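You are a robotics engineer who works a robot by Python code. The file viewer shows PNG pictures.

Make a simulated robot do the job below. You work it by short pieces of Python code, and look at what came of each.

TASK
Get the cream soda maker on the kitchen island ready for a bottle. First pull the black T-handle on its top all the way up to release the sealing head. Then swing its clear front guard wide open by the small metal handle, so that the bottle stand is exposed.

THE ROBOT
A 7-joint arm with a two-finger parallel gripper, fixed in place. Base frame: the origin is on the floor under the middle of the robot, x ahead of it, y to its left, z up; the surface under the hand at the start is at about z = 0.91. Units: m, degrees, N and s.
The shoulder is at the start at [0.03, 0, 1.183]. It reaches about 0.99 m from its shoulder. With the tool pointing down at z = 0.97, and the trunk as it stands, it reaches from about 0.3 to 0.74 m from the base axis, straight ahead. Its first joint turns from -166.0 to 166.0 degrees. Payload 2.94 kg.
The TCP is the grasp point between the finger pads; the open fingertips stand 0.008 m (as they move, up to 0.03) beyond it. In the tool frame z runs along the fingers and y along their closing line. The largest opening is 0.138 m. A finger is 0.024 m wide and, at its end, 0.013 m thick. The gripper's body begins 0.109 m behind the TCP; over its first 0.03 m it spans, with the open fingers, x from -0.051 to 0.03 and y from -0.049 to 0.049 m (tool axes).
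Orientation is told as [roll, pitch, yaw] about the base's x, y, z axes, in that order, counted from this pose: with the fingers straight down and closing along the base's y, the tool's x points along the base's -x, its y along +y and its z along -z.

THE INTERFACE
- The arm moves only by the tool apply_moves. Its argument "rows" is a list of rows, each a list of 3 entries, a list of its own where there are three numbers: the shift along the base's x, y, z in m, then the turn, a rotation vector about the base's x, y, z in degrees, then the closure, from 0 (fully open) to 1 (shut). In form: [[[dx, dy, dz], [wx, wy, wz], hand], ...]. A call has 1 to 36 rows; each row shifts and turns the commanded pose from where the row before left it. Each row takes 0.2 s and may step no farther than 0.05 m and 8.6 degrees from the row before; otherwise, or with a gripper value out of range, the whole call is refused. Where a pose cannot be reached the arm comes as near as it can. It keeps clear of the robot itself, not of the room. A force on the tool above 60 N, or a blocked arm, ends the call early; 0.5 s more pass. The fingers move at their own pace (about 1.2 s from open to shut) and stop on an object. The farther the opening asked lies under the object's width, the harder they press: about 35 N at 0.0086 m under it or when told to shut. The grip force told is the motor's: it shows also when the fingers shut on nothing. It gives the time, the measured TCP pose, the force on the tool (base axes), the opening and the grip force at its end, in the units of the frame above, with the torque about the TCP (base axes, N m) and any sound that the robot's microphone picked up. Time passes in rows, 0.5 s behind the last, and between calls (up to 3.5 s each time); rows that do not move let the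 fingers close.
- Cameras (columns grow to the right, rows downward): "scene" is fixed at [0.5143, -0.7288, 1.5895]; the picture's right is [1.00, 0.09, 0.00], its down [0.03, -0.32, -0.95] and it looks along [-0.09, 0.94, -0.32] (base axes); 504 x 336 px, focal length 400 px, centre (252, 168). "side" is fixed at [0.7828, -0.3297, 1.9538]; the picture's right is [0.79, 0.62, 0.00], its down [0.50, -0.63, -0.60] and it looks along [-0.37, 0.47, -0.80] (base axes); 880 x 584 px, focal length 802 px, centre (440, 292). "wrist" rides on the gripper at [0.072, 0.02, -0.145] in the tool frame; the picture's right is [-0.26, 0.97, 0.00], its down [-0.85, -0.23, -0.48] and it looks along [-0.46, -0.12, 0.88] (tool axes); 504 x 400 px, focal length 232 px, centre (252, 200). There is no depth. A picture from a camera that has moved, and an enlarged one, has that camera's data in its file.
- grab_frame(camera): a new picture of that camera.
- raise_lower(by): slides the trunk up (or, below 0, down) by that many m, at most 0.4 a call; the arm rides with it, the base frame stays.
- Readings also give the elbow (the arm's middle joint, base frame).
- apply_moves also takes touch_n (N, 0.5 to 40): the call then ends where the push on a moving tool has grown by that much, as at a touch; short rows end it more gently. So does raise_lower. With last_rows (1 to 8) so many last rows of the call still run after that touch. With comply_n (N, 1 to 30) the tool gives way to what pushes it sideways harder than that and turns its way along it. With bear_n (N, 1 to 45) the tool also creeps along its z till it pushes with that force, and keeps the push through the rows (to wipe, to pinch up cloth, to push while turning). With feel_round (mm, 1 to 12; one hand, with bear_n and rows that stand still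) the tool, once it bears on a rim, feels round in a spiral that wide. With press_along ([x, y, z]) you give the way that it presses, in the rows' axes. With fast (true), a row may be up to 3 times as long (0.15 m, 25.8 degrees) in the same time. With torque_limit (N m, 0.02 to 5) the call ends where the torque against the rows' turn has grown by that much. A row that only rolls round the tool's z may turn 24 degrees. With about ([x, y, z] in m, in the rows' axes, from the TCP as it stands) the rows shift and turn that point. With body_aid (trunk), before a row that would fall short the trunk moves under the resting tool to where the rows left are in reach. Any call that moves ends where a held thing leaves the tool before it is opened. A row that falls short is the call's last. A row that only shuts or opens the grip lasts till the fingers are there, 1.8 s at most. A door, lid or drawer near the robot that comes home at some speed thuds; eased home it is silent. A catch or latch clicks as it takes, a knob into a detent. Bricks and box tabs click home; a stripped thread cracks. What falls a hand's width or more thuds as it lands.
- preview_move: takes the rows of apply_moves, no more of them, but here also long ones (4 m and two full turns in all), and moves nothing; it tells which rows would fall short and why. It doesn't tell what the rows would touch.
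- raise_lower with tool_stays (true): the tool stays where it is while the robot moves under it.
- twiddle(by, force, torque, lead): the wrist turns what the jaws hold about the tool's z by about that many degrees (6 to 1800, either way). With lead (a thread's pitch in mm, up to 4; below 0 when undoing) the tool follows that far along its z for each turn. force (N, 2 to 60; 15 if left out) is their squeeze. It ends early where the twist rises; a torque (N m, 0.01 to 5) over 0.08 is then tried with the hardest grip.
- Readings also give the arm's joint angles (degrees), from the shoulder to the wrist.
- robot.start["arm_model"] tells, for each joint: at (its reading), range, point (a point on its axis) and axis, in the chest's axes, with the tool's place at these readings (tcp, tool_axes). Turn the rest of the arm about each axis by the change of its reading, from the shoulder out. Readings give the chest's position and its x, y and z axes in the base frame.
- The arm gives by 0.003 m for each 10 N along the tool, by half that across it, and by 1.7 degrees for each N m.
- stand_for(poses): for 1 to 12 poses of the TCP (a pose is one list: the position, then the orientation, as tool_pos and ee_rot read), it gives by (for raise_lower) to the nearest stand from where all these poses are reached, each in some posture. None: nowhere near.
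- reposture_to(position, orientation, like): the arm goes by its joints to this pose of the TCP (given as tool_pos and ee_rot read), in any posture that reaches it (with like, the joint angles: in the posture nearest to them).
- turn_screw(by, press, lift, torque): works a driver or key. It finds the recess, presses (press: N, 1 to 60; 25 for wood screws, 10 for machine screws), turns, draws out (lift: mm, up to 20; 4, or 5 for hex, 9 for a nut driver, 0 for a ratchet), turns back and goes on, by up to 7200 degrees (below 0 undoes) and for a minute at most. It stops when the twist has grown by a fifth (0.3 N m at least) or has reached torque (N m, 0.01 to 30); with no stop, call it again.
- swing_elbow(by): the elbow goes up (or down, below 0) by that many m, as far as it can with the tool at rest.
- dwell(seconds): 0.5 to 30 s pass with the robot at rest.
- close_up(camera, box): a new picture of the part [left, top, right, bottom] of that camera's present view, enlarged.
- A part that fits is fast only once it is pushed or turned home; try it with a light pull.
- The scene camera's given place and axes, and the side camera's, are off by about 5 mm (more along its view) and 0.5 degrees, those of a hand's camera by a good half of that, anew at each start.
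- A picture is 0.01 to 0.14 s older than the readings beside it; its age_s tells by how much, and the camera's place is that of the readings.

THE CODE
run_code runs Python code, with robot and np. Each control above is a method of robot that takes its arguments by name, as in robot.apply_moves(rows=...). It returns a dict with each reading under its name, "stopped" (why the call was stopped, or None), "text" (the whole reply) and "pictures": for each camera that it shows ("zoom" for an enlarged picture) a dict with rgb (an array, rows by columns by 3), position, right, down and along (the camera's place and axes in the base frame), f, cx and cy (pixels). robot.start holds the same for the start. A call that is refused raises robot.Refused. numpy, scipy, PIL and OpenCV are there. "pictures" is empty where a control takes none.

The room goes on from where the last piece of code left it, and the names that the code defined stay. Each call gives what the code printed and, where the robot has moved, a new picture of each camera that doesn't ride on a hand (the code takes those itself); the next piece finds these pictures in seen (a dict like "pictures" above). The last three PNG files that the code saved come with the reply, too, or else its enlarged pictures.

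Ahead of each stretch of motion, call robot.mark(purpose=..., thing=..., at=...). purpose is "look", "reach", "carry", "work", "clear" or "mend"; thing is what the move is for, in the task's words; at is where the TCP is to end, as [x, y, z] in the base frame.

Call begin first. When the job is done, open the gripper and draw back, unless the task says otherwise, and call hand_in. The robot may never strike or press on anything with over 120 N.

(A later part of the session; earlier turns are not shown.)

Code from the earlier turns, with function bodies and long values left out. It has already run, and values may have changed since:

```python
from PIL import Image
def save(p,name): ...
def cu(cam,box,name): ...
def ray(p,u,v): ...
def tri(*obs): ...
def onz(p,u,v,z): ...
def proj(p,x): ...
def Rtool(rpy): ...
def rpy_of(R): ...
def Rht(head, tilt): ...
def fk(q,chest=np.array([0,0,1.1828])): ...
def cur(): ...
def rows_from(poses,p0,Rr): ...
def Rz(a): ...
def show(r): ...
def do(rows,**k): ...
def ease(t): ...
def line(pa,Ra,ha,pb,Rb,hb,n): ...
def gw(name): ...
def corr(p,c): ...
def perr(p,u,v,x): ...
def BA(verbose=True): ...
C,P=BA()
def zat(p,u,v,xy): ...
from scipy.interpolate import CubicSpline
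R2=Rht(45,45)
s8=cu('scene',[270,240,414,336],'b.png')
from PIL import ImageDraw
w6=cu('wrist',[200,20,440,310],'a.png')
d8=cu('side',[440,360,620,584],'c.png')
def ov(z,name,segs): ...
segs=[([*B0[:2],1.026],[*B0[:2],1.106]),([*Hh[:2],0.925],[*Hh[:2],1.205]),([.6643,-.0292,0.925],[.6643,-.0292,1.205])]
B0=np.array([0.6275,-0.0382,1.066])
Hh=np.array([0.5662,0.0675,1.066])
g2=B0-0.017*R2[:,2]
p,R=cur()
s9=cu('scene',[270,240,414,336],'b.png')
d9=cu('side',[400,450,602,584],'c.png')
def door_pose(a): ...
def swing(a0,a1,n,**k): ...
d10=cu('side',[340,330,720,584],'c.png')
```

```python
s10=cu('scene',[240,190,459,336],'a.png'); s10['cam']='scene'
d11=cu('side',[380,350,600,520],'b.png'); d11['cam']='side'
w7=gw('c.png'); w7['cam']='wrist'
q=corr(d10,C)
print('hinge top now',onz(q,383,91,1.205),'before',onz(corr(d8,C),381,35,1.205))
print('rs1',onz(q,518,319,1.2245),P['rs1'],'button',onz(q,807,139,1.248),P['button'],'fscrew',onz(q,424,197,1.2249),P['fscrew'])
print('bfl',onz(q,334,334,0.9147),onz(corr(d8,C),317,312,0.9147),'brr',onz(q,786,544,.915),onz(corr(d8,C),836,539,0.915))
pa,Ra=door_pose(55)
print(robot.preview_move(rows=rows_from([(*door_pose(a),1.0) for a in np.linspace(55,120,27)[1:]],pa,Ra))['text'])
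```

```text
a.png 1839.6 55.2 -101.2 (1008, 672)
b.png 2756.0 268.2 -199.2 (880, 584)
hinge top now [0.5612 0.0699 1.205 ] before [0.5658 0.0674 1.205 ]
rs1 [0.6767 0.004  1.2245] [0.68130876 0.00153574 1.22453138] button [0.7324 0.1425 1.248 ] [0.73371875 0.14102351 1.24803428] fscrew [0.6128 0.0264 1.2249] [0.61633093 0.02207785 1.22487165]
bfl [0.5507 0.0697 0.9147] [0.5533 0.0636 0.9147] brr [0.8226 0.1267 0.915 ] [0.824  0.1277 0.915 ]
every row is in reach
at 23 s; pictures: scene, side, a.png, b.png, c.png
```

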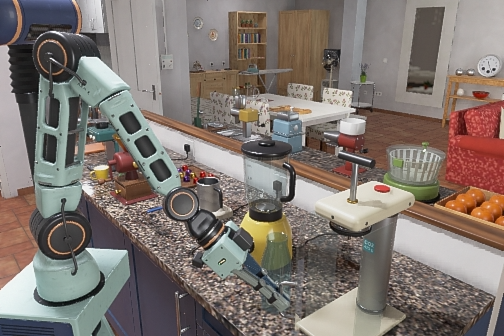

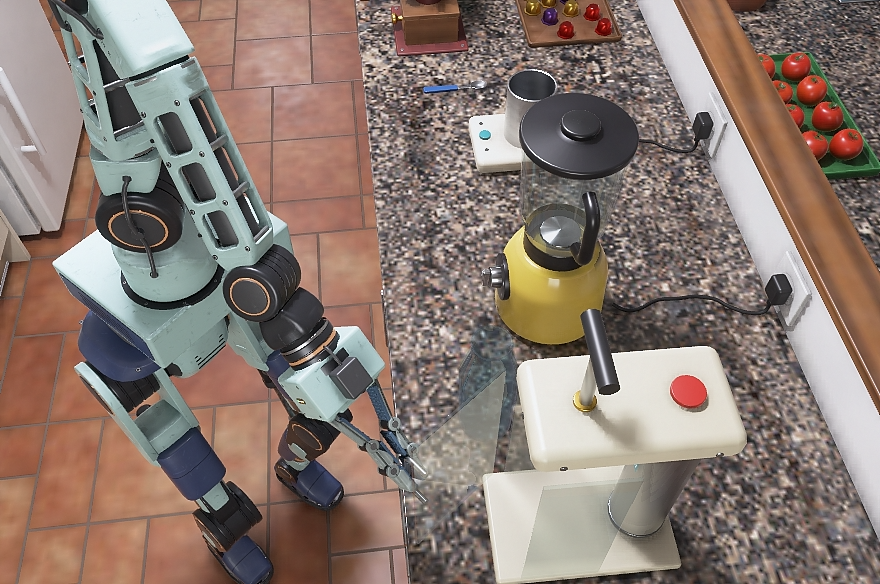

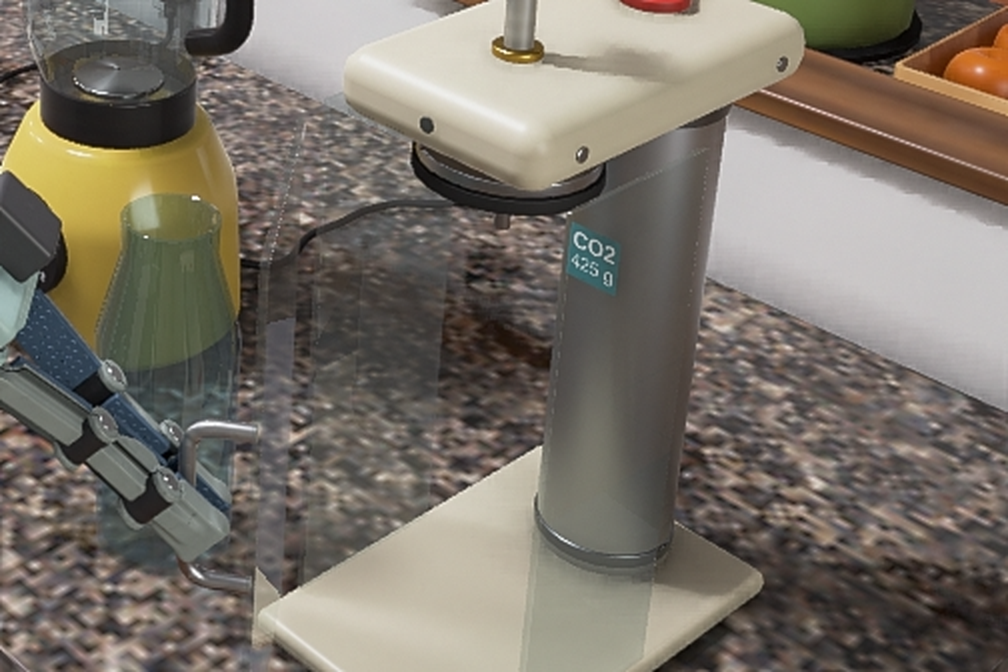

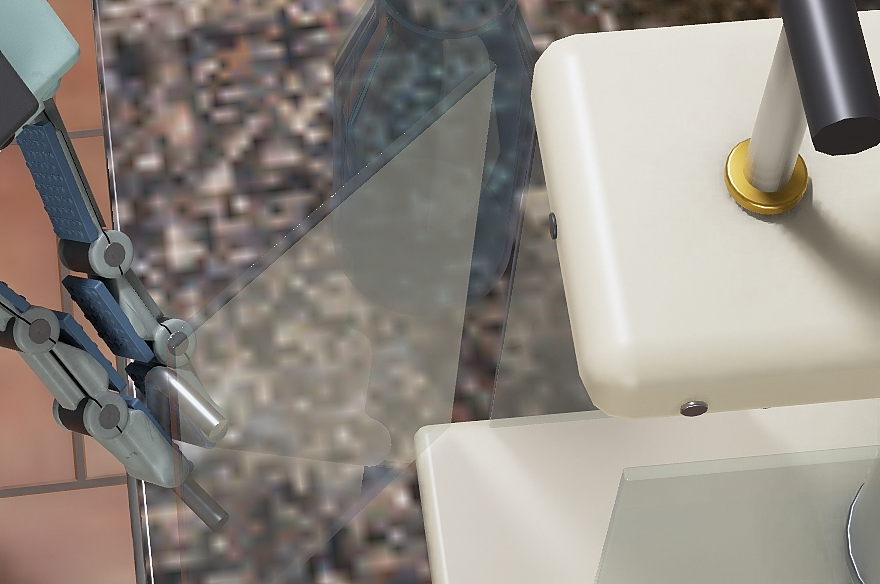

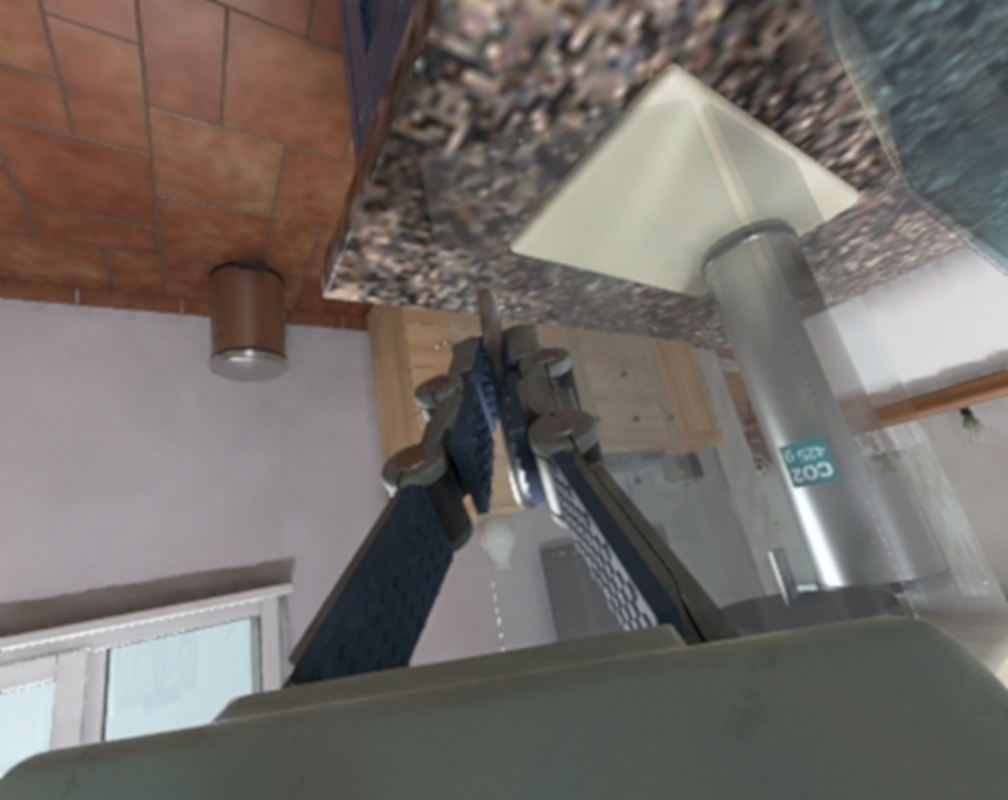

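```python
H2=np.array([0.5612,0.070,1.066]); B55=np.array([0.5126,-0.043,1.066])
def door_pose(a):
    Rq=Rht(45-0.85*a,45);u=min(1,(a-55)/8)
    b=H2+Rz(-(a-55))@(B55-H2)*(1+0.008*u)+[0,0,-0.0025*u];return b-0.017*Rq[:,2],Rq
robot.mark(purpose='work',thing='clear front guard',at=[float(x) for x in door_pose(100)[0]])
r=swing(55,88,14,touch_n=8)
print(door_pose(88)[0])
d10=cu('side',[340,330,720,584],'c.png'); d10['cam']='side'
```

```text
time_s: 26.1
tool_pos: [0.4544, -0.0046, 1.0772]
ee_rot: [0.0, -45.3, -26.0]
contact_force: [-2.6, -1.6, 4.0]
wrist_torque: [-0.02, -0.02, -0.08]
width: 0.008
grasp_force: 34.2
joint angles: [-99.7, 29.2, -92.1, 145.3, 164.2, 0.6, -121.1]
elbow: [0.0332, 0.1765, 1.4998]
joints allow a turn about the tool's z of: [290.0, -360.0]
trunk travel left (down, up): [-0.403, 0.051]
chest position: [-0.0013, 0.0002, 1.183]
chest axes: [[1.0, 0.0, 0.0007], [0.0, 1.0, 0.0001], [-0.0007, -0.0001, 1.0]]
stopped in row 13: the force on the tool changed by as much as was asked; the commanded pose now lies on the row's line, as far along as the tool got
[0.44764672 0.00712731 1.07552082]
c.png 1844.6 233.1 -87.4 (880, 584)
at 26 s; pictures: scene, side, c.png
```

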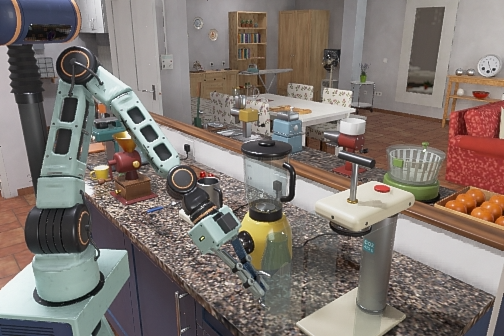

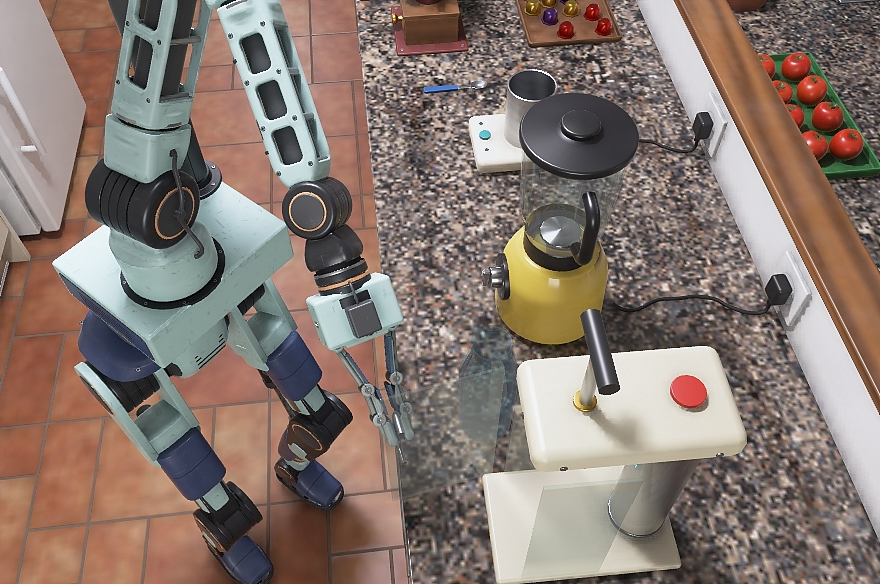

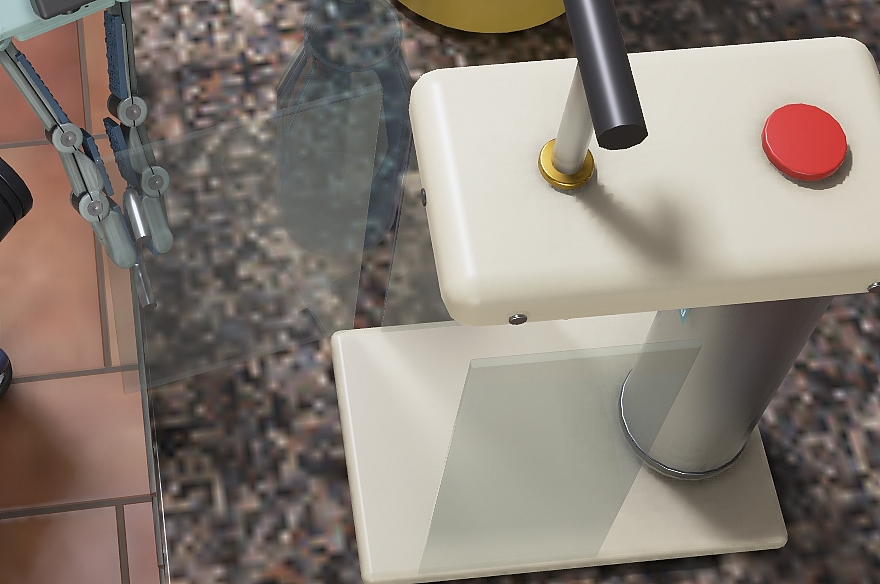

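```python
p,R=cur(); B82=p+0.017*R[:,2]; H3=np.array([*H2[:2],B82[2]]); print(np.linalg.norm(B82-H3))
def door_pose(a):
    Rq=Rht(-26-0.85*(a-80),45);u=min(1,(a-80)/6)
    b=H3+Rz(-(a-80))@(B82-H3)*(1+0.008*u)+[0,0,0.0008*u];return b-0.017*Rq[:,2],Rq
pa,Ra=door_pose(80)
t=robot.preview_move(rows=rows_from([(*door_pose(a),1.0) for a in np.linspace(80,116,19)[1:]],pa,Ra))['text'];print(t)
if t.startswith('every'):
    robot.mark(purpose='work',thing='clear front guard',at=[float(x) for x in door_pose(110)[0]])
    r=swing(80,110,15,touch_n=7)
    p,R=cur();b=p+0.017*R[:,2]-H3;print('angle',80+np.degrees(np.arctan2(*(B82-H3)[1::-1])-np.arctan2(b[1],b[0]))%360,np.linalg.norm(b))
    d10=cu('side',[340,330,720,584],'c.png'); d10['cam']='side'
```

```text
0.12485152475342894
every row is in reach
time_s: 30.0
tool_pos: [0.4296, 0.0571, 1.0765]
ee_rot: [0.0, -44.9, -51.7]
contact_force: [-3.3, -0.7, -0.5]
wrist_torque: [0.02, -0.05, -0.08]
width: 0.008
grasp_force: 35.1
joint angles: [-99.1, 32.4, -73.9, 130.6, 155.8, -34.3, -78.8]
elbow: [0.0328, 0.2008, 1.4835]
joints allow a turn about the tool's z of: [250.0, -120.0]
trunk travel left (down, up): [-0.403, 0.051]
chest position: [-0.0012, -0.0004, 1.1838]
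chest axes: [[1.0, 0.0, 0.0001], [0.0, 1.0, 0.0], [-0.0001, 0.0, 1.0]]
stopped in row 15: the force on the tool changed by as much as was asked; the commanded pose now lies on the row's line, as far along as the tool got
angle 109.59750048919553 0.12615491755027333
c.png 1844.6 233.1 -87.4 (880, 584)
at 30 s; pictures: scene, side, c.png
```

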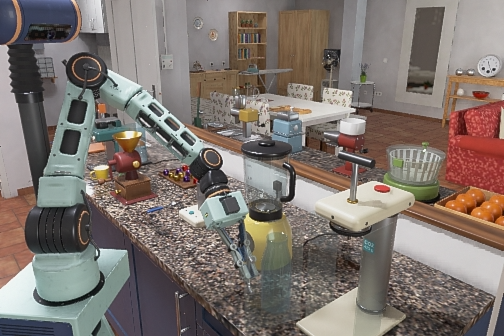

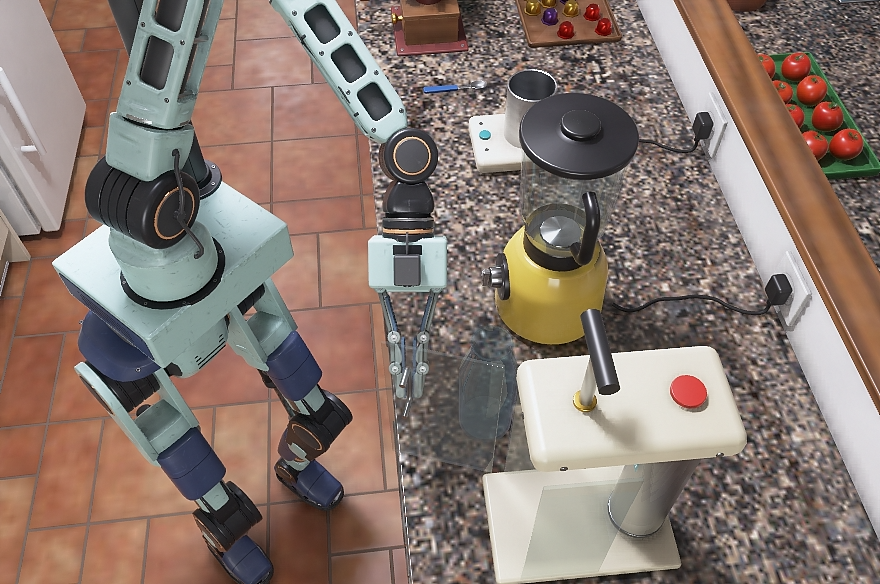

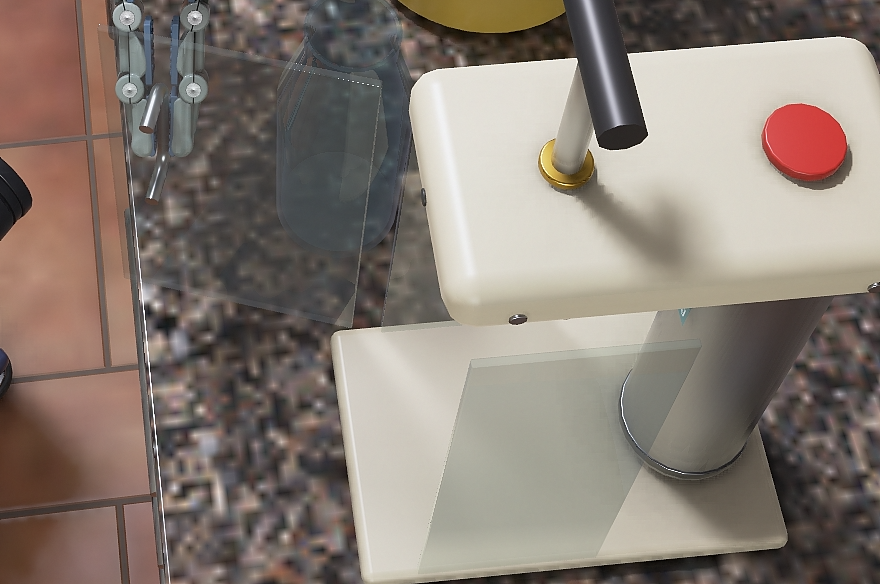

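```python
q=corr(d10,C);a_=onz(q,380,84,1.205);b_=onz(q,100,27,1.205);dd=b_-a_
print('door angle',(-46-np.degrees(np.arctan2(dd[1],dd[0])))%360,np.linalg.norm(dd))
p,R=cur()
end=np.array([0.395,0.09,1.24])
W=np.array([p,p-0.05*R[:,2],end]);sl=np.r_[0,np.cumsum(np.linalg.norm(np.diff(W,axis=0),axis=1))]
cs=CubicSpline(sl,W,bc_type=((1,-R[:,2]),'natural'))
ps=[]
for t in np.linspace(0,1,11)[1:]:
    x=cs(ease(t)*sl[-1]);ps.append((x,R,float(np.interp(t,[0.55,1],[0.75,0]))))
rows=rows_from(ps,p,R)
for x in ps: print(x[0].round(3),round(x[2],2))
t=robot.preview_move(rows=rows)['text'];print(t)
if t.startswith('every'):
    robot.mark(purpose='clear',thing='clear front guard',at=[float(x) for x in end])
    r=do([[[0,0,0],[0,0,0],0.75]]+rows)
    d12=cu('side',[340,300,770,584],'a.png'); d12['cam']='side'
    sb=cu('scene',[305,150,425,230],'b.png')
    s12=cu('scene',[220,140,440,336],'c.png')
```

```text
door angle 108.83897604202627 0.1368884582424683
[0.427 0.06  1.08 ] 0.75
[0.421 0.068 1.089] 0.75
[0.412 0.079 1.103] 0.75
[0.404 0.09  1.122] 0.75
[0.398 0.096 1.146] 0.75
[0.395 0.097 1.172] 0.67
[0.394 0.095 1.198] 0.5
[0.394 0.093 1.219] 0.33
[0.395 0.091 1.234] 0.17
[0.395 0.09  1.24 ] 0.0
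every row is in reach
time_s: 34.1
tool_pos: [0.396, 0.0902, 1.2415]
ee_rot: [-0.1, -45.1, -51.0]
contact_force: [0.3, 0.0, 0.8]
wrist_torque: [0.01, -0.03, 0.02]
width: 0.1381
grasp_force: 0.0
joint angles: [-77.5, -4.7, -31.3, 118.1, 131.8, -78.9, -67.1]
elbow: [0.0464, -0.0061, 1.5455]
joints allow a turn about the tool's z of: [240.0, -100.0]
trunk travel left (down, up): [-0.403, 0.051]
chest position: [0.0005, -0.0003, 1.1825]
chest axes: [[1.0, 0.0, 0.0], [0.0, 1.0, 0.0001], [0.0, -0.0001, 1.0]]
a.png 1641.8 204.7 -13.6 (880, 584)
b.png 3357.4 -445.2 151.2 (1008, 672)
c.png 1370.4 236.6 96.0 (1008, 672)
at 34 s; pictures: scene, side, a.png, b.png, c.png
```

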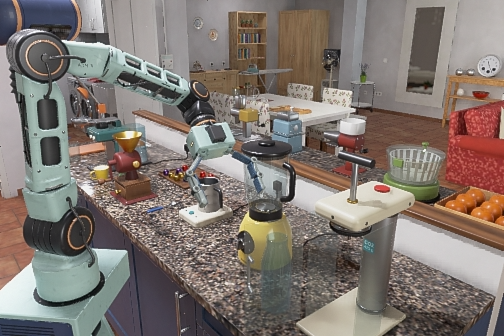

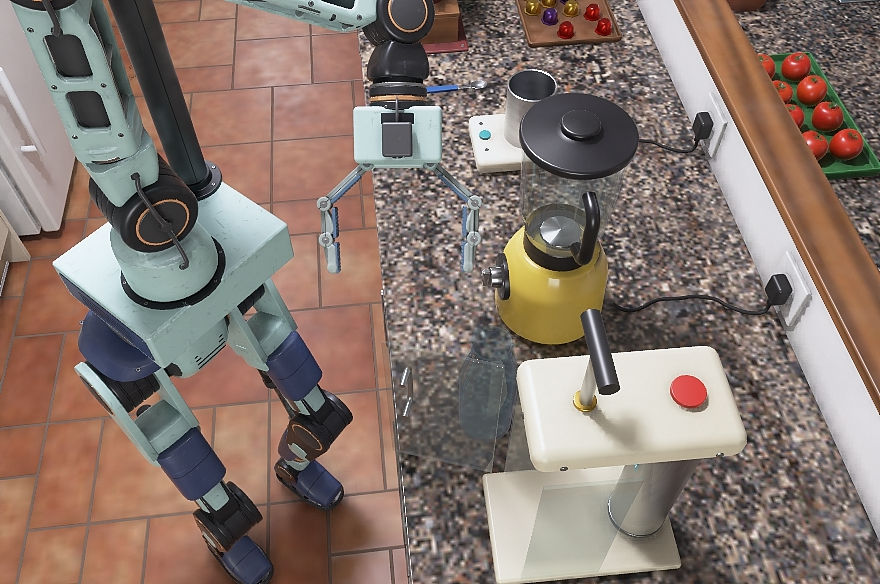

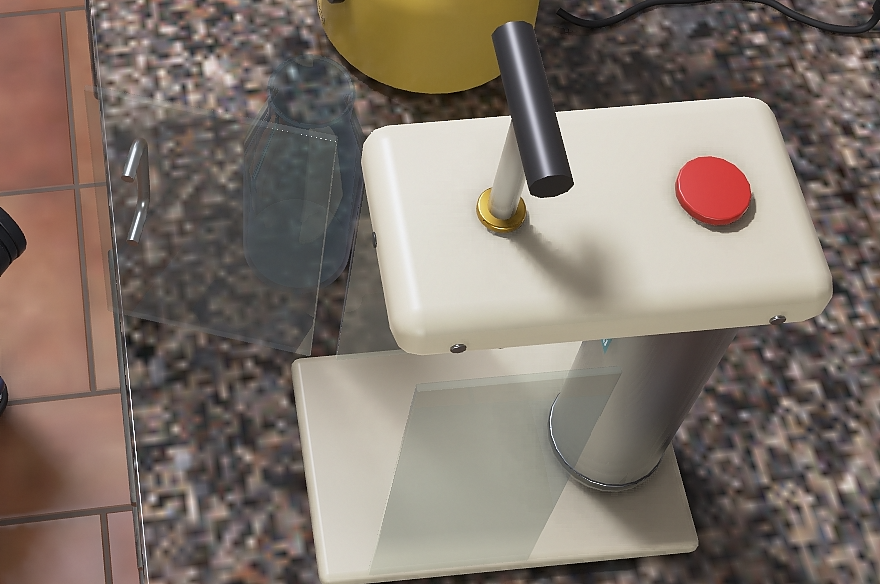

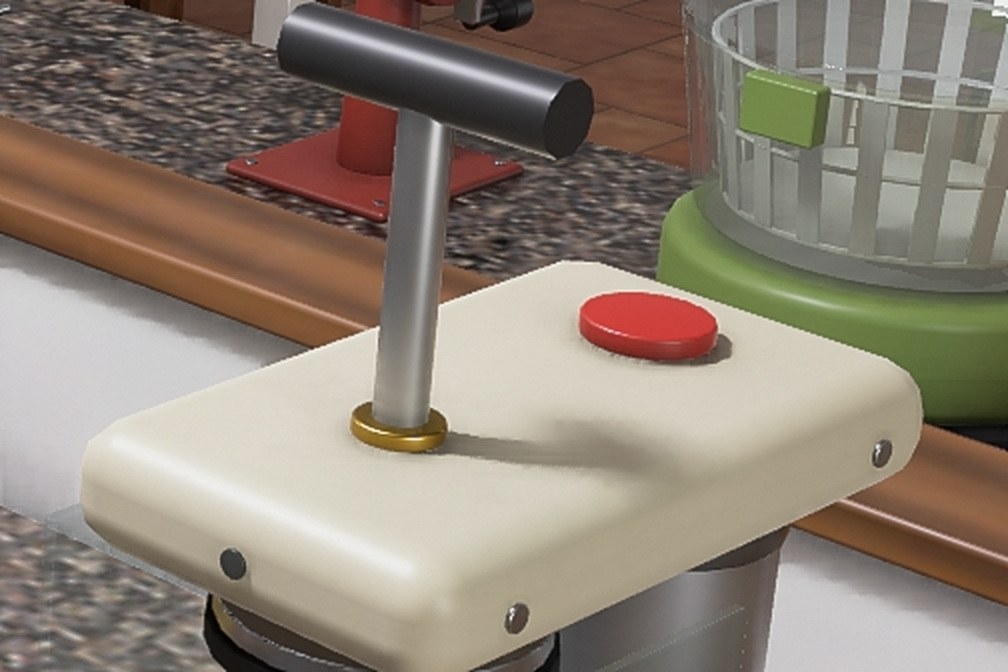

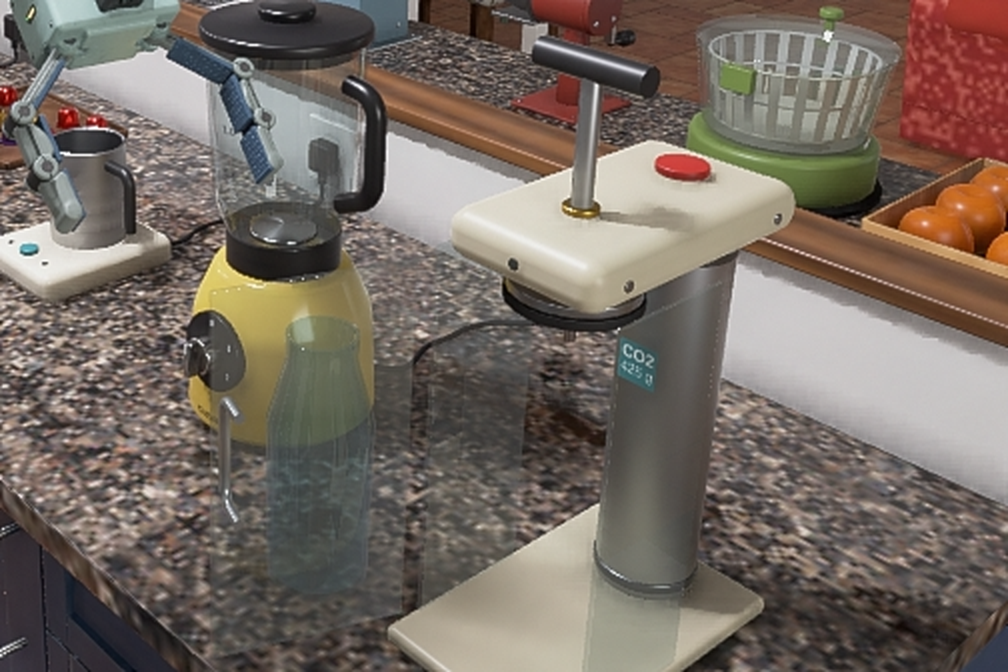

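Request:
hand_in()

```text
Handed in.
```

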